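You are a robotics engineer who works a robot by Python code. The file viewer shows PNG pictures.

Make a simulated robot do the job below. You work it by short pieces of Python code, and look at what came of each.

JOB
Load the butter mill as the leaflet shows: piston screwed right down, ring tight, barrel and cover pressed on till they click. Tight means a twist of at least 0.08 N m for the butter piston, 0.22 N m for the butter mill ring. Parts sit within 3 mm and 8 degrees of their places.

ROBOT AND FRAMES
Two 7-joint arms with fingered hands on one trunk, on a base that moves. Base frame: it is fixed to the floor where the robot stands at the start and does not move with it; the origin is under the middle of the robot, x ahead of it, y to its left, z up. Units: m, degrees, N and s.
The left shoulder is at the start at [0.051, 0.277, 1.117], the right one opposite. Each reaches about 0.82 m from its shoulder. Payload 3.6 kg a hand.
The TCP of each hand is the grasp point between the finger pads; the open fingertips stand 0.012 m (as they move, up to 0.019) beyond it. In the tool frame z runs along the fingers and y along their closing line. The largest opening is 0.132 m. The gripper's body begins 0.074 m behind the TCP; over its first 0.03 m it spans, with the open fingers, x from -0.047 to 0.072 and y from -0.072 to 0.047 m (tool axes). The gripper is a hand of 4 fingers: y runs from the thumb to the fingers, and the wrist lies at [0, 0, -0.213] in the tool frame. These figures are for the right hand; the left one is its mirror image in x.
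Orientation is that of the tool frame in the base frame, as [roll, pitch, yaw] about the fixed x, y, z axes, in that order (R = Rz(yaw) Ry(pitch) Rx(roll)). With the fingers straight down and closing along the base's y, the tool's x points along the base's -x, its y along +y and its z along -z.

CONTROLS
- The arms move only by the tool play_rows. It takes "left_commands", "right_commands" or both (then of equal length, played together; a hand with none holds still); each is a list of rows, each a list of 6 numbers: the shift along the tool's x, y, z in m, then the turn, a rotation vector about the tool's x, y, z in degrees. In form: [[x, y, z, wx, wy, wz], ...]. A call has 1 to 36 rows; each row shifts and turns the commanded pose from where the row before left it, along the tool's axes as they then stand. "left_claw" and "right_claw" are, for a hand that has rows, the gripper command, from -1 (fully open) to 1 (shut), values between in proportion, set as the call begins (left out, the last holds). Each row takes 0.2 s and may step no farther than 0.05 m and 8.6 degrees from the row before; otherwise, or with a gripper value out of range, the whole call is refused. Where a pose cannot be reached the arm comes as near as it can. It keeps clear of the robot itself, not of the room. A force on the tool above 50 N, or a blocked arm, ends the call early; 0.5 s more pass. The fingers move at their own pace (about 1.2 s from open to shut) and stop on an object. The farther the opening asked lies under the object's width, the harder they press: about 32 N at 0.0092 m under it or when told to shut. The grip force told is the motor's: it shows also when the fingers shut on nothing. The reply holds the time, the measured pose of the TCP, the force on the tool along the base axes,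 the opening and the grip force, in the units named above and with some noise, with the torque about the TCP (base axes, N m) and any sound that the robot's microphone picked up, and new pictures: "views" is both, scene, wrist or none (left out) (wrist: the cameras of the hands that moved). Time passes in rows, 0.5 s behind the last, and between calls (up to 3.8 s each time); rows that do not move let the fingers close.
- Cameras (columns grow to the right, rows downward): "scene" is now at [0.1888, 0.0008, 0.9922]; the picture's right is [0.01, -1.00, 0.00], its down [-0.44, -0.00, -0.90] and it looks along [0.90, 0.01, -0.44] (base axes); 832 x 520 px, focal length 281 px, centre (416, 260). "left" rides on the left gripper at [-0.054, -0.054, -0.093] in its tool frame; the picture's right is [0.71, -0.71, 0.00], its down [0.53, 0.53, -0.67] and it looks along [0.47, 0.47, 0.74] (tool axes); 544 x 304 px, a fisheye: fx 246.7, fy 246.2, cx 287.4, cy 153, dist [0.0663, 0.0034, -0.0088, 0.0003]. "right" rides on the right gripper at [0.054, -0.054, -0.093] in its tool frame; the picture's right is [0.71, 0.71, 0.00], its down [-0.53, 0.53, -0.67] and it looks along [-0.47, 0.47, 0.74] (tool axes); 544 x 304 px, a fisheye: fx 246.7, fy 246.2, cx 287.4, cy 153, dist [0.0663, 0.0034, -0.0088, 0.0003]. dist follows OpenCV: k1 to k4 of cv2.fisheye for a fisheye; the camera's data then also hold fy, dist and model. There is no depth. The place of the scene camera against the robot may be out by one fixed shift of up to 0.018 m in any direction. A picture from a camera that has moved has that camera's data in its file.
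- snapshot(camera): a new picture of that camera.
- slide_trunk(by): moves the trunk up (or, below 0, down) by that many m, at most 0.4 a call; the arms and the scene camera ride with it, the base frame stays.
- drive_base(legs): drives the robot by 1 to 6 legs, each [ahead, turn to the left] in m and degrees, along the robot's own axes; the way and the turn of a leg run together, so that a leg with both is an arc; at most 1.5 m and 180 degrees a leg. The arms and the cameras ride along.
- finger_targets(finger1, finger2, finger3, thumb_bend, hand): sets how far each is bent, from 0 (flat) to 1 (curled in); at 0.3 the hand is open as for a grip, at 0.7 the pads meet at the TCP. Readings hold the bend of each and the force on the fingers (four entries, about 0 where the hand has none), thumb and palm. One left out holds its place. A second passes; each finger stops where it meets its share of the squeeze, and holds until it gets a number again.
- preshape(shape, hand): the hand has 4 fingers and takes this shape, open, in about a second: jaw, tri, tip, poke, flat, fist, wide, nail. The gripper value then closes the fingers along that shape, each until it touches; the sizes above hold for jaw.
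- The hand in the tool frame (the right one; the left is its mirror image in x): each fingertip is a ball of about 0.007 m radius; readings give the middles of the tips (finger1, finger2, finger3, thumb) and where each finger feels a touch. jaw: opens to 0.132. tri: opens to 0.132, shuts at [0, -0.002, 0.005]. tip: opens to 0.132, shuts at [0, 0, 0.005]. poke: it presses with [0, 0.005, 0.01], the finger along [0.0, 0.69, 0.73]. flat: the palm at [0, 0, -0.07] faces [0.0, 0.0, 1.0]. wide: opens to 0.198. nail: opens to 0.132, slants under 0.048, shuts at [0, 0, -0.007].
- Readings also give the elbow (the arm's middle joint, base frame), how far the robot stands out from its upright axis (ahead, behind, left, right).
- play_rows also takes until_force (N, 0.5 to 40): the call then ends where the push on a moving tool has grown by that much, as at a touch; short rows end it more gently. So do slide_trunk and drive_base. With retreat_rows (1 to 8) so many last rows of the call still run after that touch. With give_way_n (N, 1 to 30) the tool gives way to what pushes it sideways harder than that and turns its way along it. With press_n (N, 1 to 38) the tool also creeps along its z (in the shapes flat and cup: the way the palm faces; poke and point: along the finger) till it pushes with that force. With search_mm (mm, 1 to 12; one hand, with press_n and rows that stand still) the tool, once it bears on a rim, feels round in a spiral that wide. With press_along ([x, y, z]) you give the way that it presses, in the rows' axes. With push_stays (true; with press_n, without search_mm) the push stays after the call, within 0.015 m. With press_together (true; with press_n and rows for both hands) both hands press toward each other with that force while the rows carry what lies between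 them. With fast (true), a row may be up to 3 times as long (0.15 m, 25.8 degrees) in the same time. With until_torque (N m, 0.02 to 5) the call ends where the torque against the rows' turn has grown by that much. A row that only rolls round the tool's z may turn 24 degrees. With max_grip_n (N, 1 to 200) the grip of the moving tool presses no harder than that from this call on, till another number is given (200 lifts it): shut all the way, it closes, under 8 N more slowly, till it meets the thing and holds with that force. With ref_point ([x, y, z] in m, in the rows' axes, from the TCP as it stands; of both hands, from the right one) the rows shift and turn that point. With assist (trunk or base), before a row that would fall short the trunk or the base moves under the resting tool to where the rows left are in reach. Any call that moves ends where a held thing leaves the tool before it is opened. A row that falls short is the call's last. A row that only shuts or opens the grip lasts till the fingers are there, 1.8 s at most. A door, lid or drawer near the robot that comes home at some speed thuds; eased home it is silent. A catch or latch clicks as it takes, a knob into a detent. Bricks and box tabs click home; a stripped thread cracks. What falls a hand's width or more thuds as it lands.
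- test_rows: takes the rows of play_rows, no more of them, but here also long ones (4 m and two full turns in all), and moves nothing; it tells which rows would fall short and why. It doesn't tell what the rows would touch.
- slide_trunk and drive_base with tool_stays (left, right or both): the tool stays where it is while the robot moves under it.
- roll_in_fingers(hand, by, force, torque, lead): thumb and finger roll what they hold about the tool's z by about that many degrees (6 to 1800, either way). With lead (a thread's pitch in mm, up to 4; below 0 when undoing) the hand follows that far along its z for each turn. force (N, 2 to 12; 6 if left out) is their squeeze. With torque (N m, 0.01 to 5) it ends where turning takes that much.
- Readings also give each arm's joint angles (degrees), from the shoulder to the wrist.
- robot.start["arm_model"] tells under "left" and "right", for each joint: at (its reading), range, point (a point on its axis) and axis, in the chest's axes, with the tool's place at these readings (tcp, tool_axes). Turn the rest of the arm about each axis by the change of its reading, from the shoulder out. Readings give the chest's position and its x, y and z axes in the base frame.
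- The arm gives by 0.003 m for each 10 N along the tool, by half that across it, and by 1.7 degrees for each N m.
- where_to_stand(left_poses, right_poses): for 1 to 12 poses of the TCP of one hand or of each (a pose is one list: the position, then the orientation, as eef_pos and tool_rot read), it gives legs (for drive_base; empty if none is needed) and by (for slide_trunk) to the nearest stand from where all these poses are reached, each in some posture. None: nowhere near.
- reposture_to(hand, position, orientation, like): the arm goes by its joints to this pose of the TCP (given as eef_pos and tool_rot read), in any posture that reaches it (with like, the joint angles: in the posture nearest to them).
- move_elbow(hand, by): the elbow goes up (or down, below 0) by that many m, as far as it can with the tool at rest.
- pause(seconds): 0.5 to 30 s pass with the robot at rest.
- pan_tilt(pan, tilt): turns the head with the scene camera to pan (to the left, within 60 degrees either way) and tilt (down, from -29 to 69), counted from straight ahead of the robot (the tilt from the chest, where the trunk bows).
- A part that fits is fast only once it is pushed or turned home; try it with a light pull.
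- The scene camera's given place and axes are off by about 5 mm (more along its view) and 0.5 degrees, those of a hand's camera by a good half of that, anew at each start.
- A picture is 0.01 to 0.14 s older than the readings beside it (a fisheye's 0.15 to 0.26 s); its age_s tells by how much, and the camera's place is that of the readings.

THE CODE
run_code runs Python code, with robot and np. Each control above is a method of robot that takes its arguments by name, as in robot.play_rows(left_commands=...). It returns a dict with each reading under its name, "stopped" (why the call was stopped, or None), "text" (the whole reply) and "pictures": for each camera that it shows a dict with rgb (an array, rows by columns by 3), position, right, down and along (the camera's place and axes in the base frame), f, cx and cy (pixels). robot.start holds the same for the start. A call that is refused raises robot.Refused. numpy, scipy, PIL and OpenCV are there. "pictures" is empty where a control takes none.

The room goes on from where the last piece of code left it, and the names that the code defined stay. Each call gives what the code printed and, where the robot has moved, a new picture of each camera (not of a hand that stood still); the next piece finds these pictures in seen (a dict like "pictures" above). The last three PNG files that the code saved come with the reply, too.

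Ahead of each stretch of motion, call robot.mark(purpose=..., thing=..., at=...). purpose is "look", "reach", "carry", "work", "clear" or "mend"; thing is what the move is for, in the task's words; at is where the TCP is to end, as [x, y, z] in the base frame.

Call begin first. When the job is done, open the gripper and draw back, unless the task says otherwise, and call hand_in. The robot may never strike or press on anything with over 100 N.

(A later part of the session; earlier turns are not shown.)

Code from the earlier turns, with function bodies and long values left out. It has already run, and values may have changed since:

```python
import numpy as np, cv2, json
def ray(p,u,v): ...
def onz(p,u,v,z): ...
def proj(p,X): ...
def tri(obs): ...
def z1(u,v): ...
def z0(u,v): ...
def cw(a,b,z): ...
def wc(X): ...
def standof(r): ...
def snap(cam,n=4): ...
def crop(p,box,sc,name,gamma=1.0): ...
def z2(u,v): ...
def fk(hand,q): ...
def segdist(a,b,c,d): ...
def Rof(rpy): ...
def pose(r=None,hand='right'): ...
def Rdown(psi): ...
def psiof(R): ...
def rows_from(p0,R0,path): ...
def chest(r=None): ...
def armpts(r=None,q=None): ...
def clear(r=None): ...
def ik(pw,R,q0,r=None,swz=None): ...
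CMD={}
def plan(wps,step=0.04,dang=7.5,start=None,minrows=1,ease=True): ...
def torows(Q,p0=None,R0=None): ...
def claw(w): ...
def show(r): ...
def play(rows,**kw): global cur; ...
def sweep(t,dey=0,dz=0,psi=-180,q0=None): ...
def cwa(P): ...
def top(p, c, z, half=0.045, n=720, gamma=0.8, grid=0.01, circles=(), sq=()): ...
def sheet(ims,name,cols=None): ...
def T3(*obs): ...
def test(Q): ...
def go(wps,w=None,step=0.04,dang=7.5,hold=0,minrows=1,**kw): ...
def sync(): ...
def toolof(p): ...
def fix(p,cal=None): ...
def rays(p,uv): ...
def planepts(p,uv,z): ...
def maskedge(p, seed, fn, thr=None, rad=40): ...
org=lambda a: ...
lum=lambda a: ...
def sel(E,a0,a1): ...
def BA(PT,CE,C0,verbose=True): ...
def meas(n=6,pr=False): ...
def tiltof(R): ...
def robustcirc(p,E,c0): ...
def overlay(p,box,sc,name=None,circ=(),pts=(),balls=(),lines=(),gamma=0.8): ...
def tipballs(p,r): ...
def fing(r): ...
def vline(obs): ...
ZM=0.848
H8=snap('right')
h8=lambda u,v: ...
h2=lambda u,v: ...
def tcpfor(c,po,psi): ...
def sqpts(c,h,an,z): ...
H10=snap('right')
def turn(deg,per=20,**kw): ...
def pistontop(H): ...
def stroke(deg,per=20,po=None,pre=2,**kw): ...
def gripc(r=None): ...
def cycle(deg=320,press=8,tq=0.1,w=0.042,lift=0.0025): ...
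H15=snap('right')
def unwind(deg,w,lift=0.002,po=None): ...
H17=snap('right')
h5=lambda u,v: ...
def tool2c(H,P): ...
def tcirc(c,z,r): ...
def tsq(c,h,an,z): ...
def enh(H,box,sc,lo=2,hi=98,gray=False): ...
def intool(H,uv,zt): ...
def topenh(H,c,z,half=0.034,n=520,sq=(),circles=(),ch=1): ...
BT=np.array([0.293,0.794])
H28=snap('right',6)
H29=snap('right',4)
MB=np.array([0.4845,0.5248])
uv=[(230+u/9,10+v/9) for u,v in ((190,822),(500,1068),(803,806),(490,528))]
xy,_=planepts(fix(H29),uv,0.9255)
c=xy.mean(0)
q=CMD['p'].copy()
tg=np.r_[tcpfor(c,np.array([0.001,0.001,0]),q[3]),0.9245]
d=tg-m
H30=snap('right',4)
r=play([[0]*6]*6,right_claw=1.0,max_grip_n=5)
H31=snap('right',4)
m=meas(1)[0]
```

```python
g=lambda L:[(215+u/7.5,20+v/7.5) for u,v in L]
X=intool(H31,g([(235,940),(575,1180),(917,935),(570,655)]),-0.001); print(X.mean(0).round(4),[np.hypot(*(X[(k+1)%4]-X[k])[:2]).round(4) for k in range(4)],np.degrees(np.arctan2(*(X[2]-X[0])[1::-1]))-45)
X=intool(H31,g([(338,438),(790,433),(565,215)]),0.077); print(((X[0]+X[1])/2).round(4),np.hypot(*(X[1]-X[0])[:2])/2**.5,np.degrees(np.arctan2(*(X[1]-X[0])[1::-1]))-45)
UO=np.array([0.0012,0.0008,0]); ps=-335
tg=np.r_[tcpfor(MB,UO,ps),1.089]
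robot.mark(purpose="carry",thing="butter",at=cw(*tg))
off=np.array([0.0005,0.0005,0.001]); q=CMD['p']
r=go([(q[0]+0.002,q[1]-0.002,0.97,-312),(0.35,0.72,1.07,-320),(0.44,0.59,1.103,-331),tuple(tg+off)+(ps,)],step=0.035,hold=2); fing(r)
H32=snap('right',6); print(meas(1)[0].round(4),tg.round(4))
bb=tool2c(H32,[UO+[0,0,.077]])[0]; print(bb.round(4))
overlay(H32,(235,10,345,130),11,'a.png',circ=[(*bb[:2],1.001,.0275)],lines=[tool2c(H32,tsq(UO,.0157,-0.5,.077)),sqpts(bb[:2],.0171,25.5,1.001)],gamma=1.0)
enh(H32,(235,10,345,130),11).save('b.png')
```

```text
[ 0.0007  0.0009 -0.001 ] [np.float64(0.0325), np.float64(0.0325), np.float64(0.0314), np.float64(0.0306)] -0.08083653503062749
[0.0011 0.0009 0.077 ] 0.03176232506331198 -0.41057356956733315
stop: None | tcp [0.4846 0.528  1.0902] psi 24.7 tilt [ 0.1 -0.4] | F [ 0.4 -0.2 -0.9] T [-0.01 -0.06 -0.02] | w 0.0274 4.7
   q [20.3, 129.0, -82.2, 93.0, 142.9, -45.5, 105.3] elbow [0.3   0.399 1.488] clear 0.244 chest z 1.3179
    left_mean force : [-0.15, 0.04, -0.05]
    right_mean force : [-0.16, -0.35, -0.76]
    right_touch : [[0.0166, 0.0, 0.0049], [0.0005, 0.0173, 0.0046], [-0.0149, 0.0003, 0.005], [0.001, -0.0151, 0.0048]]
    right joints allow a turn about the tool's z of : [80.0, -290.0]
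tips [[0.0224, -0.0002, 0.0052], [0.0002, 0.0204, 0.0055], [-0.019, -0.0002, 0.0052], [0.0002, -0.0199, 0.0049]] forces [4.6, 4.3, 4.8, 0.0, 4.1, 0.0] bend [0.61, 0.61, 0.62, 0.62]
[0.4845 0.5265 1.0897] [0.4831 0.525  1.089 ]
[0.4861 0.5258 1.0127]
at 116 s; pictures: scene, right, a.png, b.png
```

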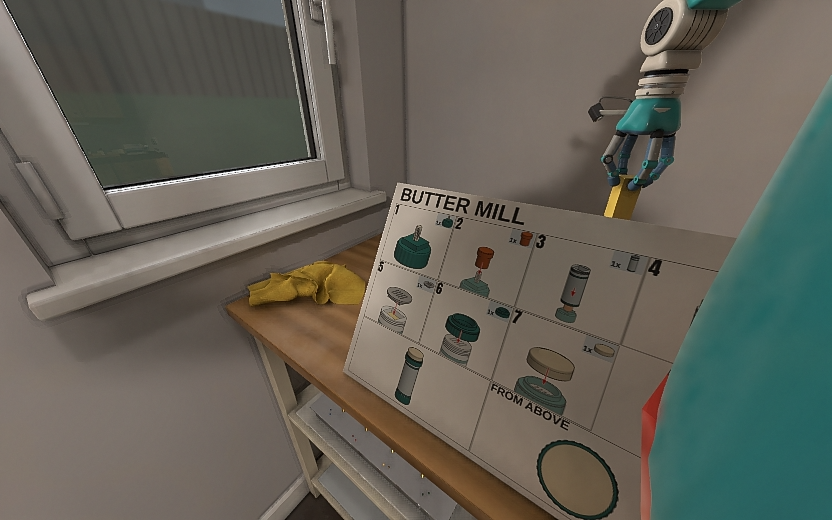

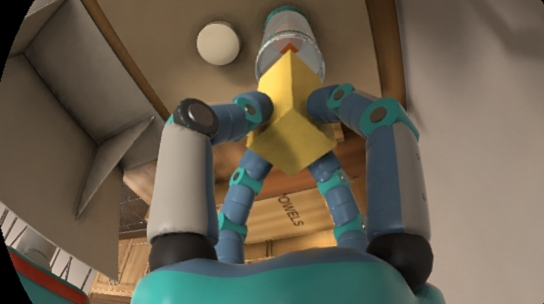

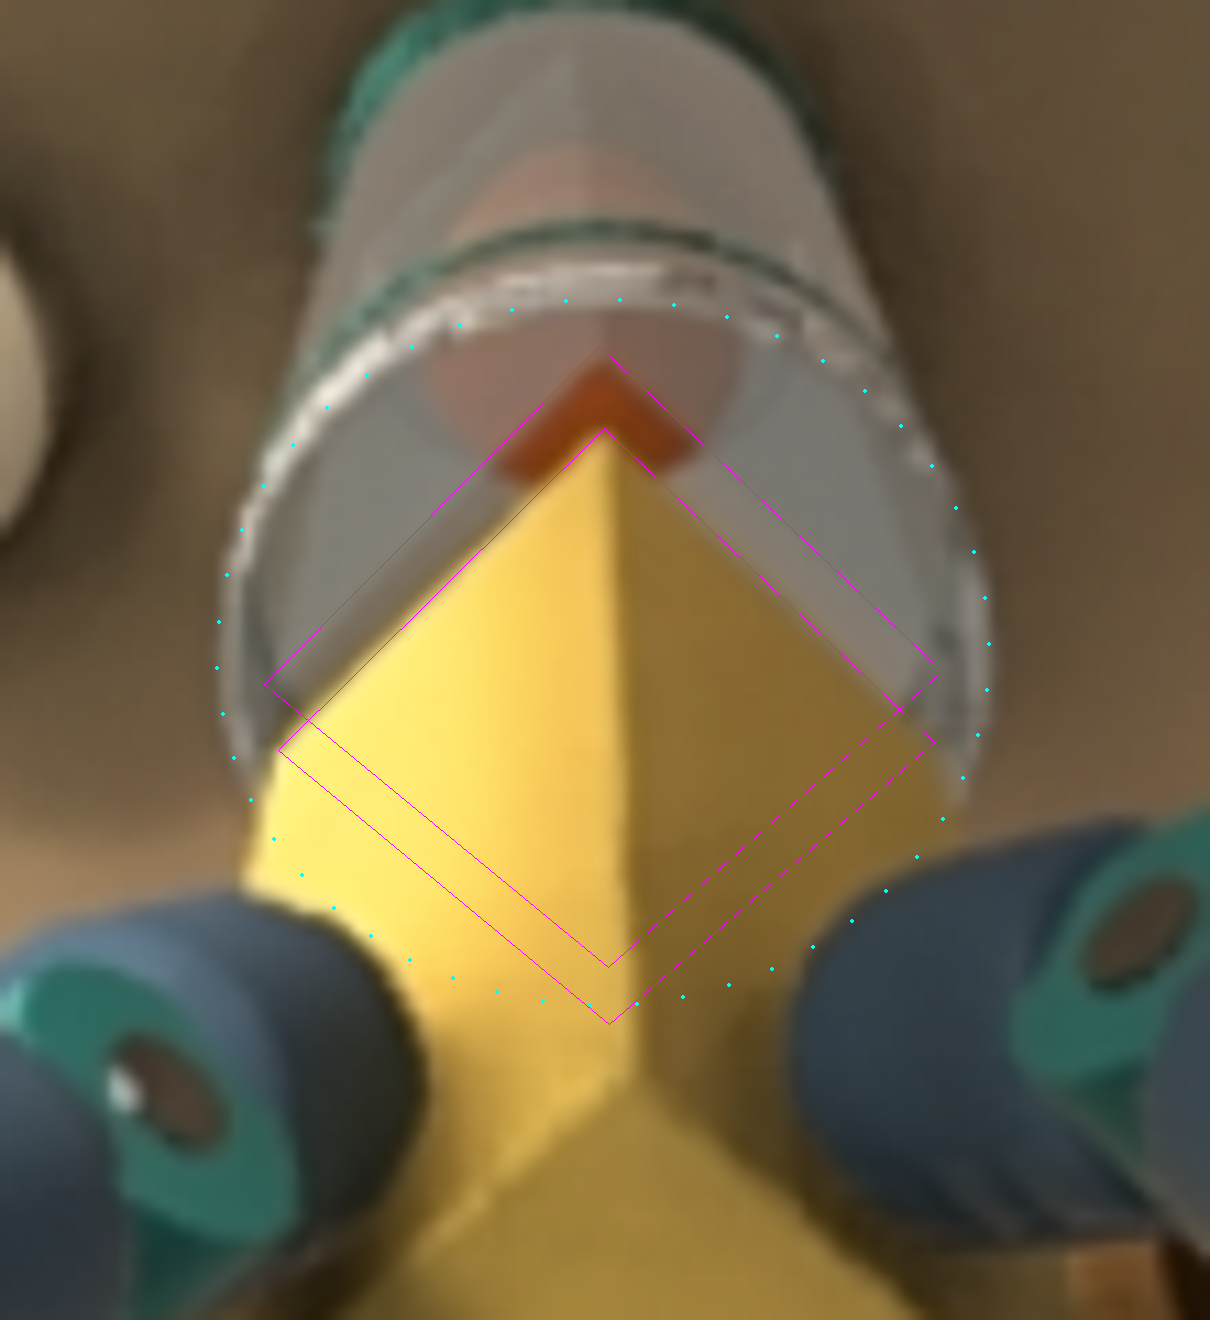

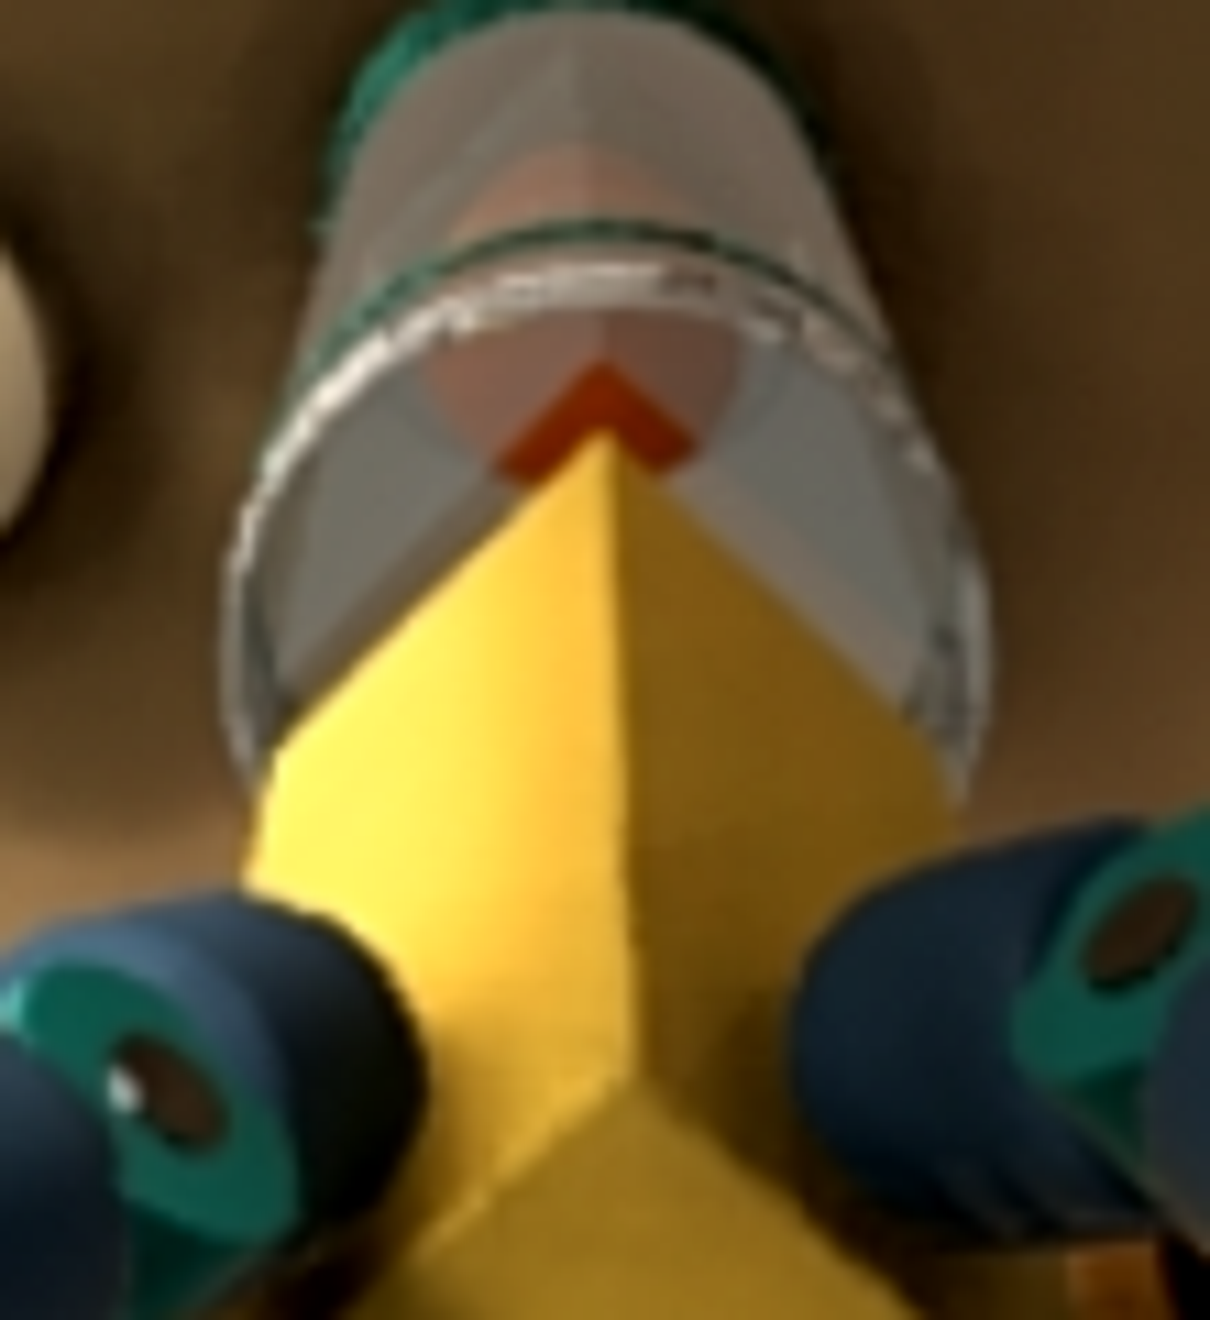

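```python
q=CMD['p'].copy(); q[0]-=0.0002; q[1]-=0.0003
Q=np.array([[q[0],q[1],q[2]-0.005*k,q[3]] for k in range(1,17)])
robot.mark(purpose="carry",thing="butter",at=cw(q[0],q[1],1.013))
r=play(torows(Q),until_force=2.5); CMD['p']=Q[-1]
if r['stopped']: sync()
fing(r)
H33=snap('right',4)
enh(H33,(215,10,365,200),7).save('a.png')
```

```text
stop: stopped in row 16 (right hand): the force on the tool changed by as much as was asked; the commanded pose now lies on the row's line, as far along as the tool got | tcp [0.4836 0.5255 1.017 ] psi 24.7 tilt [ 0.2 -0.4] | F [ 0.3  0.7 -1.1] T [ 0.02 -0.02 -0.03] | w 0.0283 4.9
   q [18.3, 119.9, -85.3, 91.2, 141.8, -36.7, 106.0] elbow [0.328 0.415 1.448] clear 0.24 chest z 1.3178
    right_touch : [[0.0165, -0.0001, 0.006], [0.0, 0.0174, 0.0046], [-0.0149, -0.0009, 0.0047], [-0.0003, -0.0141, 0.0044]]
    right joints allow a turn about the tool's z of : [70.0, -280.0]
    stopped in row 16 (right hand) : the force on the tool changed by as much as was asked; the commanded pose now lies on the row's line, as far along as the tool got
tips [[0.0224, -0.0002, 0.0052], [0.0002, 0.0204, 0.0055], [-0.019, -0.0002, 0.0052], [0.0002, -0.0199, 0.0049]] forces [5.0, 4.2, 4.3, 0.0, 4.7, 0.0] bend [0.61, 0.61, 0.62, 0.61]
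at 119 s; pictures: scene, right, a.png
```

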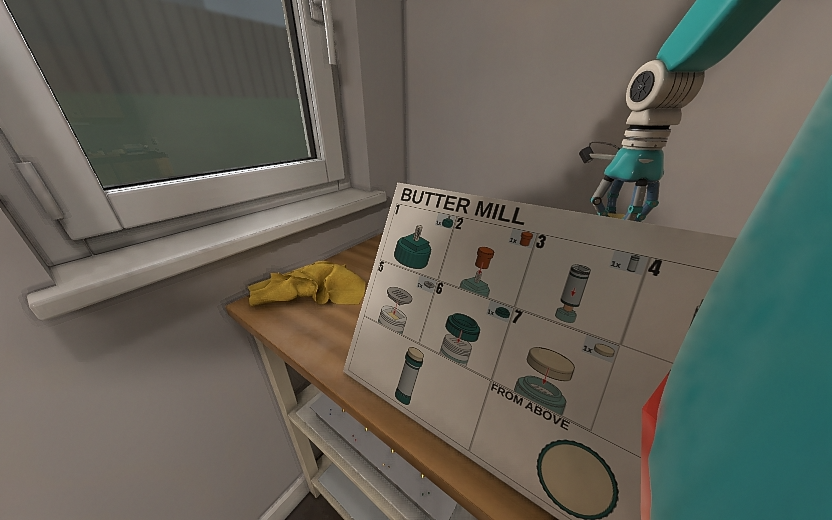

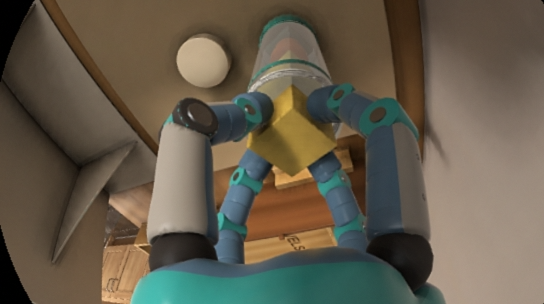

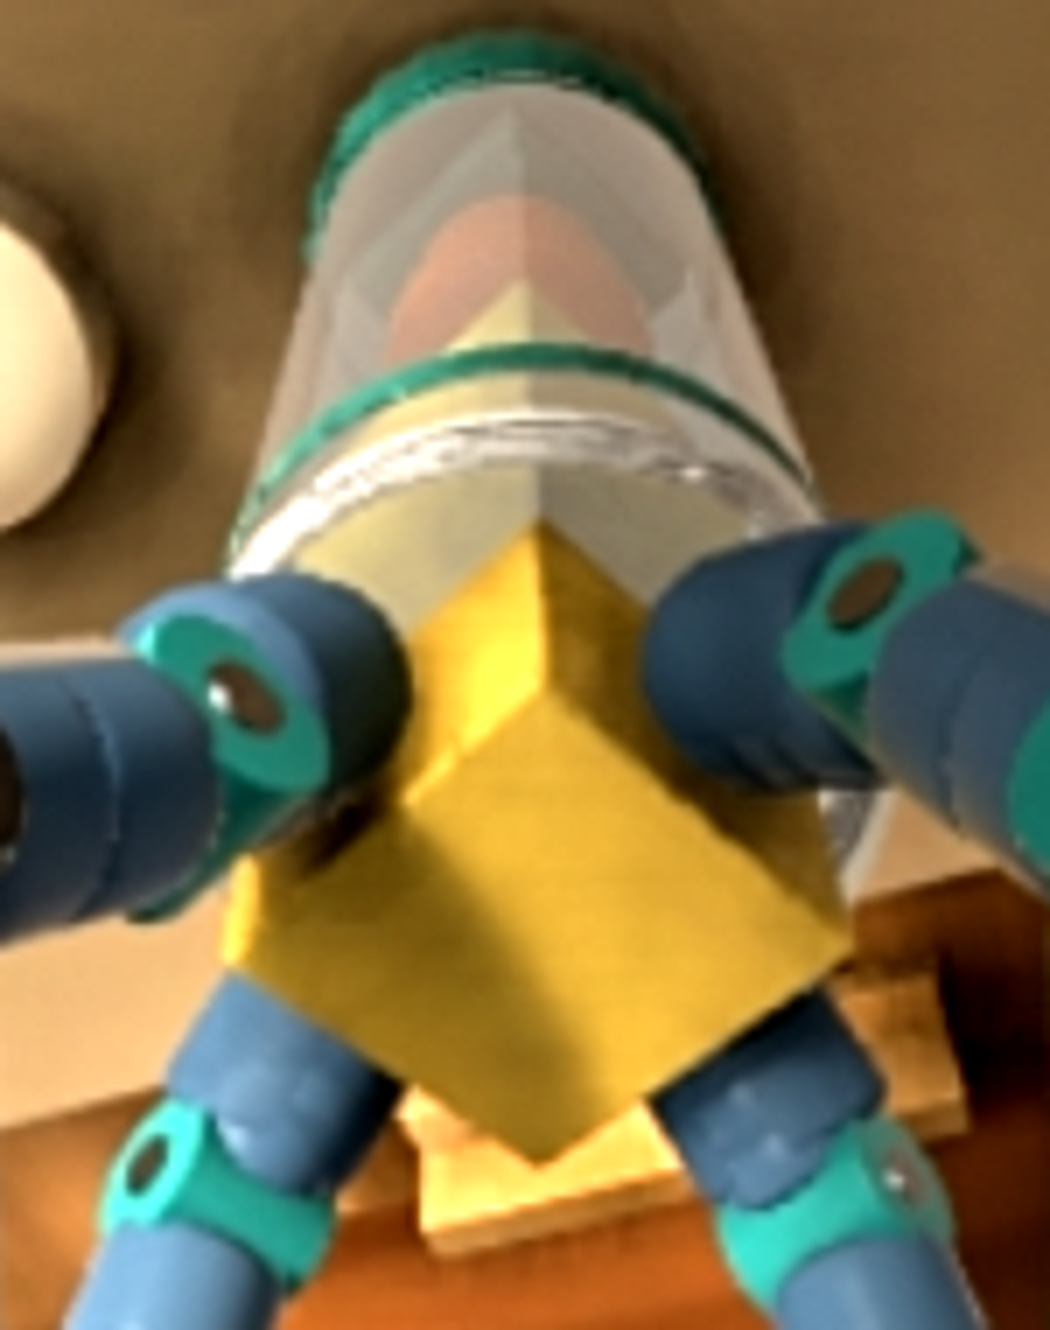

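```python
robot.mark(purpose="clear",thing="butter",at=cw(0.484,0.526,1.04))
q=CMD['p'].copy()
Q=np.array([q+[0,0,0.001,0],q+[0,0,0.002,0],q+[0,0,0.002,0],q+[0,0,0.012,3],q+[0,0,0.026,9]])
r=play(torows(Q),right_claw=claw(0.075)); CMD['p']=Q[-1]
H34=snap('right',4)
MB=np.array([0.485,0.5255])
overlay(H34,(220,0,370,170),8,'a.png',circ=[(*MB,1.002,.0275)],lines=[sqpts(MB,.0171,25.5,1.002),sqpts(MB,.0158,25.5,0.99)],gamma=0.8)
DC=np.array([0.449,0.817])
Q=plan([(0.48,0.60,1.04,-305),(0.455,0.77,0.97,-250),(*DC,0.91,-222),(*DC,0.86,-222)]); print(len(Q),test(Q))
```

```text
stop: None | tcp [0.4837 0.525  1.043 ] psi 33.8 tilt [-0.  -0.1] | F [0.1 0.2 0.3] T [0.02 0.02 0.01] | w 0.0742 0.1
   q [20.3, 123.1, -85.5, 92.0, 142.1, -39.7, 96.5] elbow [0.318 0.412 1.463] clear 0.242 chest z 1.3179
    right joints allow a turn about the tool's z of : [80.0, -280.0]
right hand would fall short: row 19, 20 (row 19: the arm is stretched; short by 0.01 m and 0.0 degrees; the last pose is in reach with the trunk moved by -0.05 m; with assist the robot looks for a place from which the rows are in reach)
right fingertips at the last pose, as now bent (base frame): [[1.39, 0.268, 0.853], [1.434, 0.225, 0.854], [1.39, 0.181, 0.853], [1.346, 0.225, 0.854]]
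20 False
at 121 s; pictures: scene, right, a.png
```

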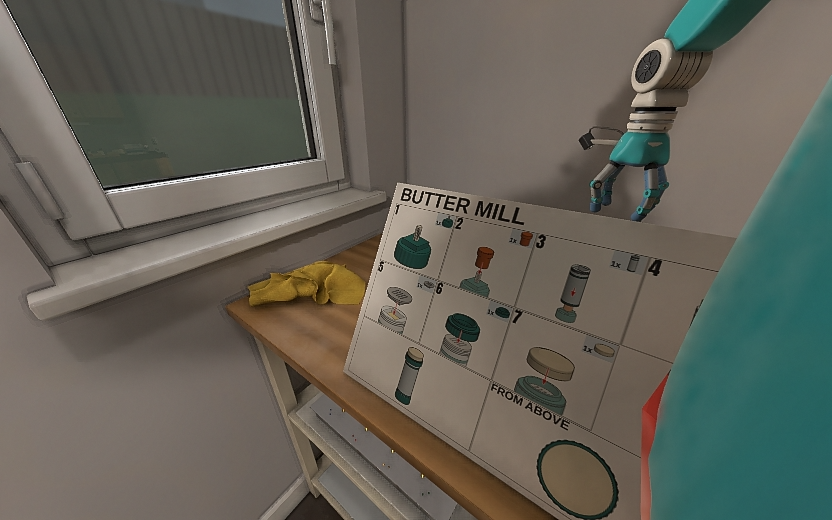

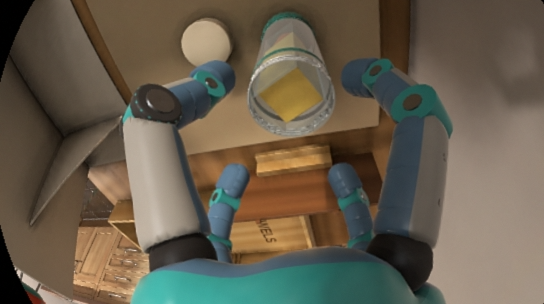

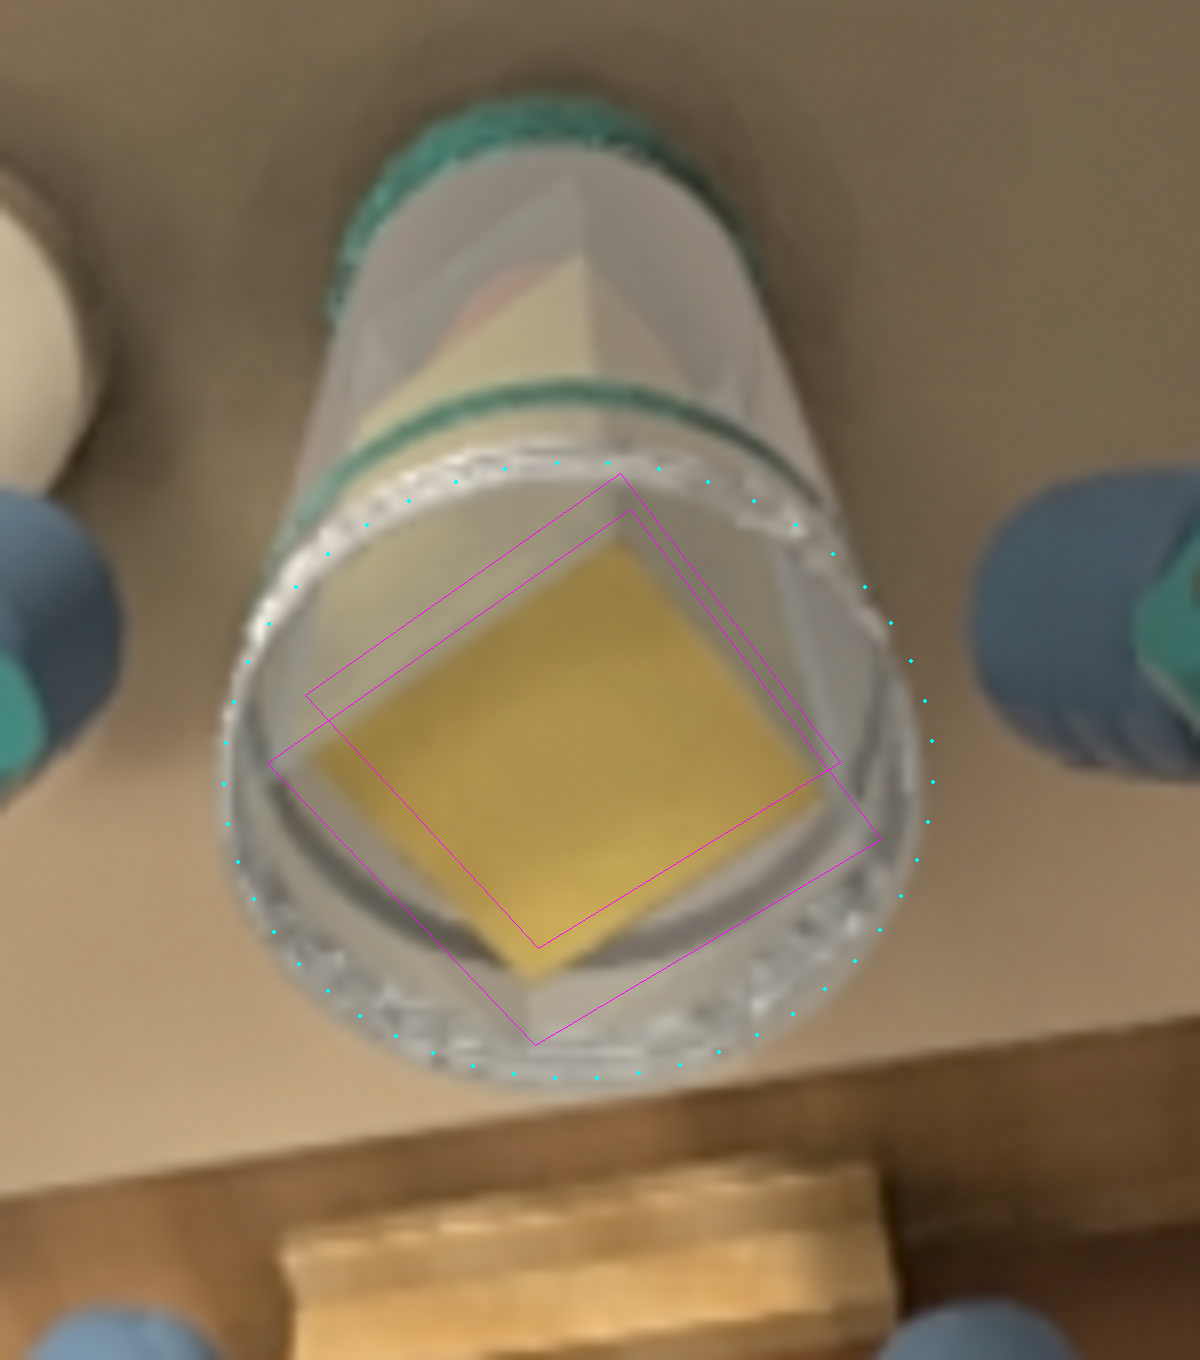

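```python
robot.mark(purpose="reach",thing="disc",at=cw(*DC,0.91))
r=robot.drive_base(legs=[[0.04,0]]); cur=r; show(r); sync()
Q=plan([(0.478,0.64,1.035,-300),(0.455,0.78,0.965,-247),(*DC,0.91,-222),(*DC,0.858,-222)]); print(len(Q),test(Q))
r=go([(0.478,0.64,1.035,-300),(0.455,0.78,0.965,-247),(*DC,0.905,-222)],hold=1)
H35=snap('right',4); m=meas(1)[0]; print(m.round(4))
overlay(H35,(220,10,360,150),9,'a.png',circ=[(*DC,0.8565,.0275)],gamma=0.8)
```

```text
stop: None | tcp [0.4835 0.5671 1.042 ] psi 33.7 tilt [-0.1 -0.3] | F [ 0.  -0.1  0.3] T [-0.04  0.04 -0.01] | w 0.0745 0.2
   q [20.3, 123.0, -85.5, 91.9, 142.2, -39.7, 96.4] elbow [0.317 0.45  1.466] clear 0.242 chest z 1.3188
20 True
stop: None | tcp [0.4484 0.8176 0.9032] psi 137.9 tilt [ 0.1 -0.3] | F [0.2 0.2 0.6] T [ 0.02 -0.04  0.01] | w 0.0745 0.1
   q [35.9, 73.4, -64.9, 46.5, 103.6, -61.2, 17.7] elbow [0.316 0.596 1.252] clear 0.163 chest z 1.3179
    right joints allow a turn about the tool's z of : [160.0, -190.0]
[0.4479 0.8166 0.9024]
at 125 s; pictures: scene, right, left, a.png
```

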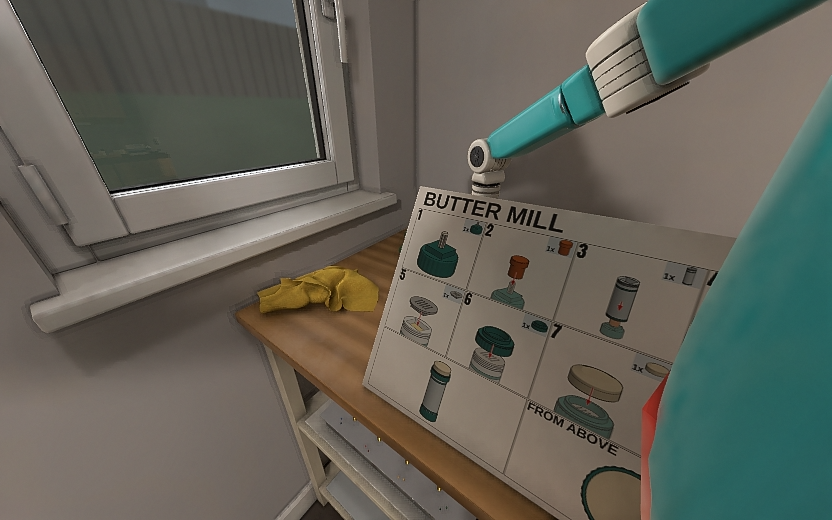

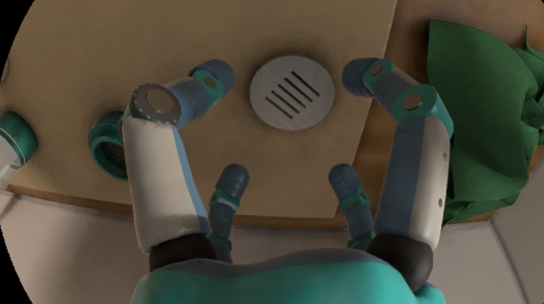

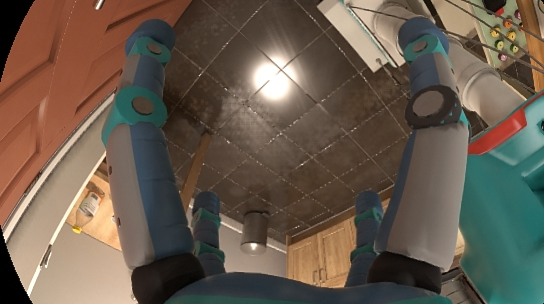

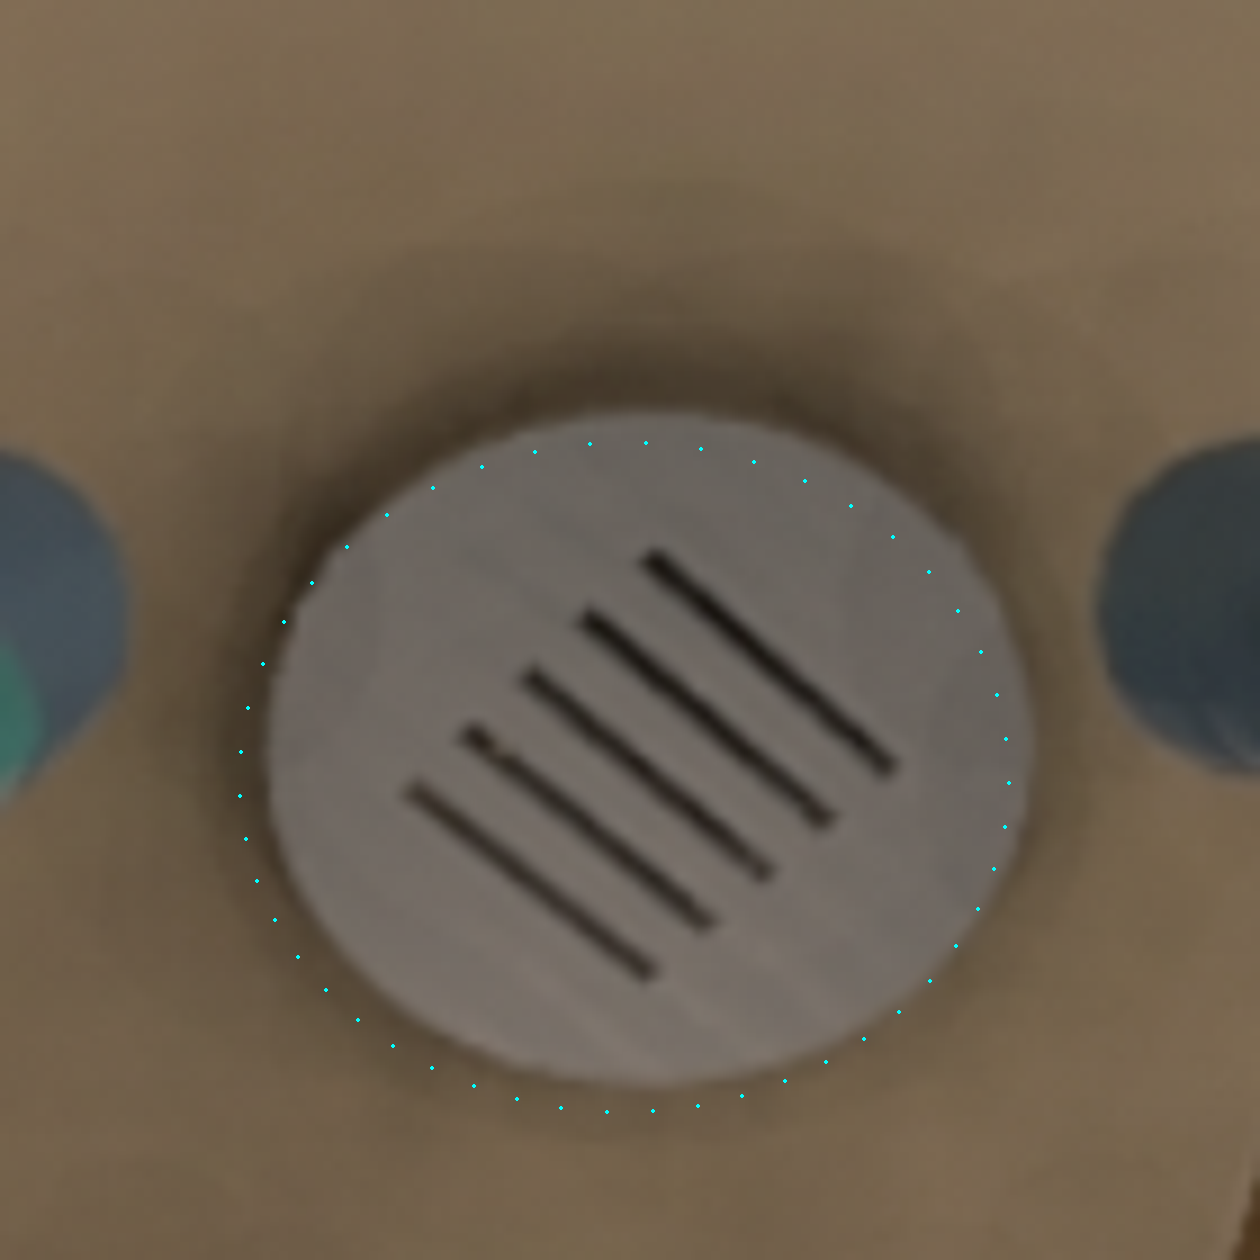

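```python
g=lambda L:[(220+u/9,10+v/9) for u,v in L]
A,_=planepts(fix(H35),g([(650,558),(585,617),(527,676),(468,734),(412,789)]),0.856); Bq,_=planepts(fix(H35),g([(890,770),(827,822),(767,874),(708,925),(650,973)]),0.856)
c=(A+Bq).mean(0)/2; d=(Bq-A).mean(0); print(c.round(4),np.degrees(np.arctan2(d[1],d[0])))
m=wc(toolof(H35)[0]); q=CMD['p'].copy()
tg=tcpfor(c,np.array([0.001,0.0007,0]),q[3]); dl=tg-m[:2]; print(dl.round(4))
q[:2]+=dl
robot.mark(purpose="reach",thing="disc",at=cw(*tg,0.861))
Q=np.array([[q[0],q[1],z,q[3]] for z in (0.895,0.885,0.877,0.872,0.869,0.866,0.863,0.860,0.857,0.854)])
r=play(torows(Q),until_force=2.5); CMD['p']=Q[-1]
if r['stopped']: sync()
fing(r)
H36=snap('right',4); t,R=toolof(H36)
overlay(H36,(200,50,380,210),7,'a.png',lines=[tool2c(H36,tcirc([.001,.0007],wc(t)[2]-0.856,.0275))],gamma=0.7)
```

```text
[0.4467 0.8187] 49.6401390427888
[-0.0009  0.0009]
stop: stopped in row 8 (right hand): the force on the tool changed by as much as was asked; the commanded pose now lies on the row's line, as far along as the tool got | tcp [0.4494 0.8175 0.8645] psi 137.8 tilt [ 0.1 -0.3] | F [0.7 0.2 1.1] T [ 0.06 -0.02 -0.01] | w 0.0747 0.1
   q [35.3, 66.1, -63.9, 35.9, 103.5, -59.9, 12.5] elbow [0.299 0.61  1.217] clear 0.139 chest z 1.3178
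    right_touch : [[0.0455, 0.0013, 0.0136], [0.0025, 0.0452, 0.0135], None, None]
    right joints allow a turn about the tool's z of : [160.0, -180.0]
    stopped in row 8 (right hand) : the force on the tool changed by as much as was asked; the commanded pose now lies on the row's line, as far along as the tool got
tips [[0.044, 0.0003, 0.0043], [-0.0001, 0.0438, 0.0053], [-0.0437, -0.0006, 0.0058], [-0.0003, -0.0446, 0.0054]] forces [1.3, 0.5, 0.3, 0.0, 0.1, 0.0] bend [0.48, 0.47, 0.47, 0.47]
at 128 s; pictures: scene, right, a.png
```

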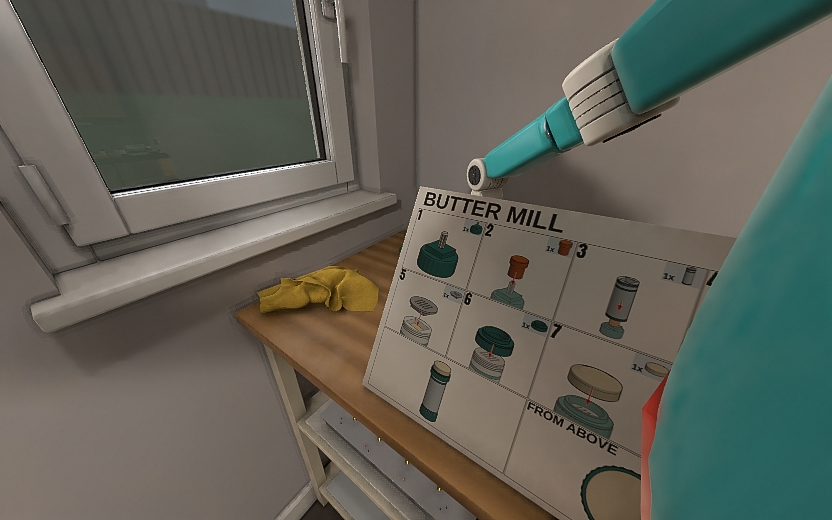

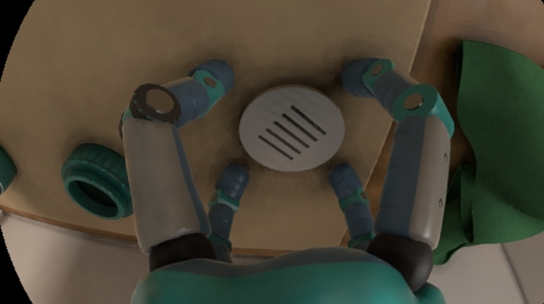

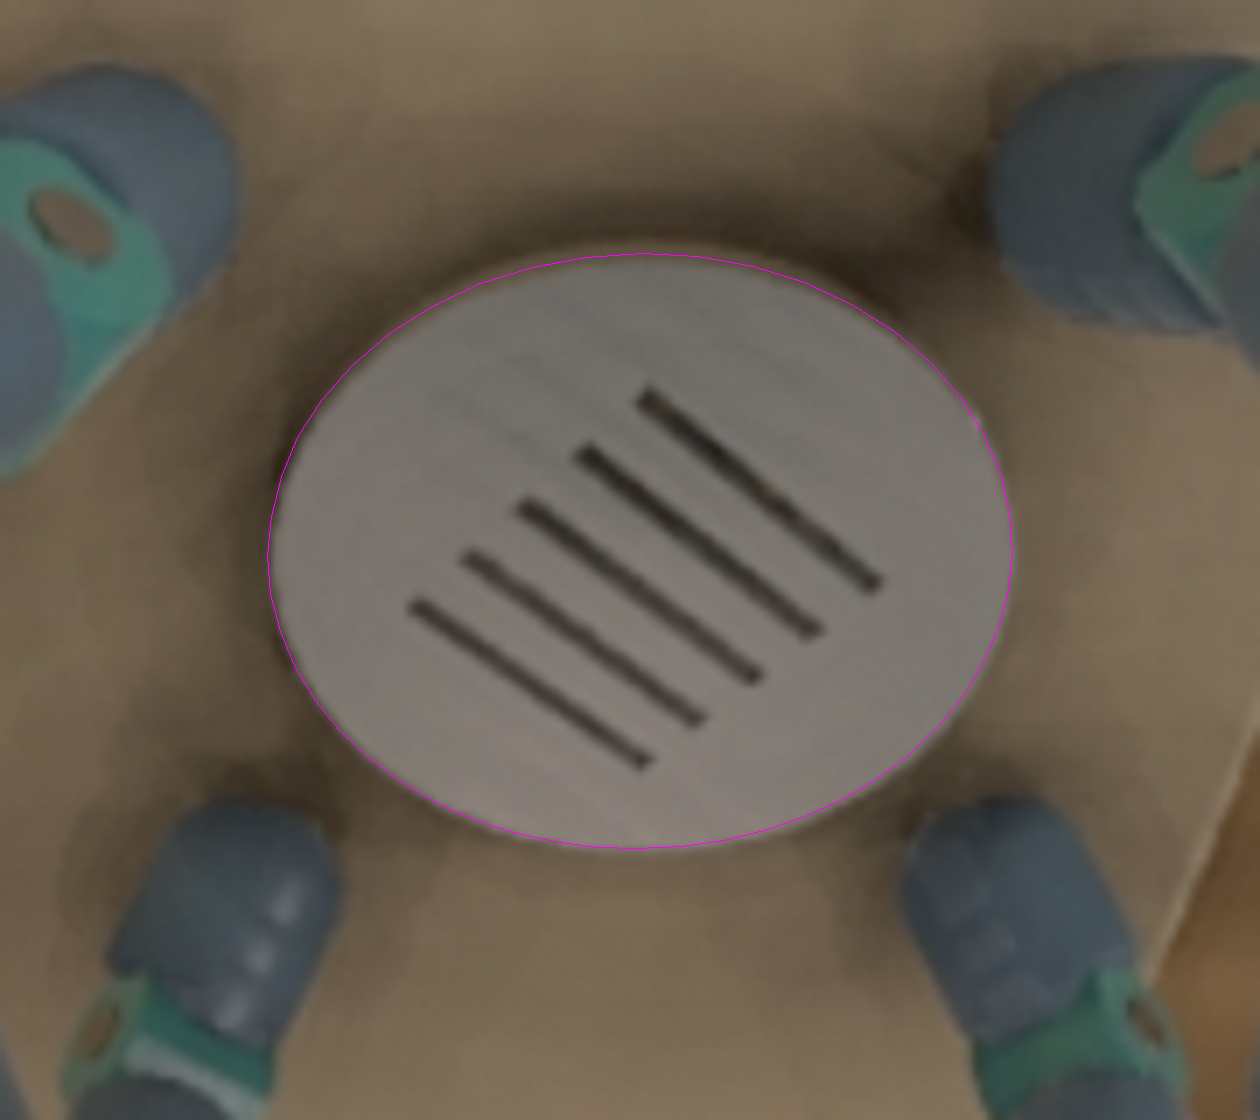

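```python
r=play([[0]*6]*6,right_claw=1.0,max_grip_n=8); fing(r); print(gripc())
H37=snap('right',4); t,R=toolof(H37)
overlay(H37,(200,50,380,210),7,'a.png',lines=[tool2c(H37,tcirc([.001,.0007],0.0085,.0275))],gamma=0.7)
RC=np.array([0.495,0.68])
sheet([top(fix(H),RC,z,half=0.05,n=500,gamma=0.6) for H,z in ((H8,.868),(H15,.868),(H17,.868),(H10,.868),(H36,.868),(H31,.868))],'b.png',3)
```

```text
stop: None | tcp [0.4494 0.8181 0.8643] psi 137.8 tilt [ 0.2 -0.3] | F [1.1 1.7 2.3] T [ 0.08 -0.01 -0.04] | w 0.0476 7.8
   q [35.3, 66.1, -63.9, 35.9, 103.5, -59.8, 12.6] elbow [0.299 0.61  1.217] clear 0.139 chest z 1.3179
    left_mean force : [0.1, -0.09, 0.17]
    right_mean force : [0.23, -0.08, 2.27]
    right_touch : [[0.0298, 0.0007, 0.0067], [0.0008, 0.0287, 0.0061], [-0.0232, 0.0013, 0.0046], [0.001, -0.0252, 0.0048]]
    right joints allow a turn about the tool's z of : [160.0, -180.0]
tips [[0.034, -0.0006, 0.0049], [-0.0003, 0.0317, 0.005], [-0.0281, 0.0007, 0.006], [0.0002, -0.0287, 0.0052]] forces [8.6, 8.7, 6.6, 0.0, 7.0, 0.0] bend [0.54, 0.55, 0.57, 0.56]
[0.00295 0.0015  0.     ]
at 130 s; pictures: scene, right, a.png, b.png
```

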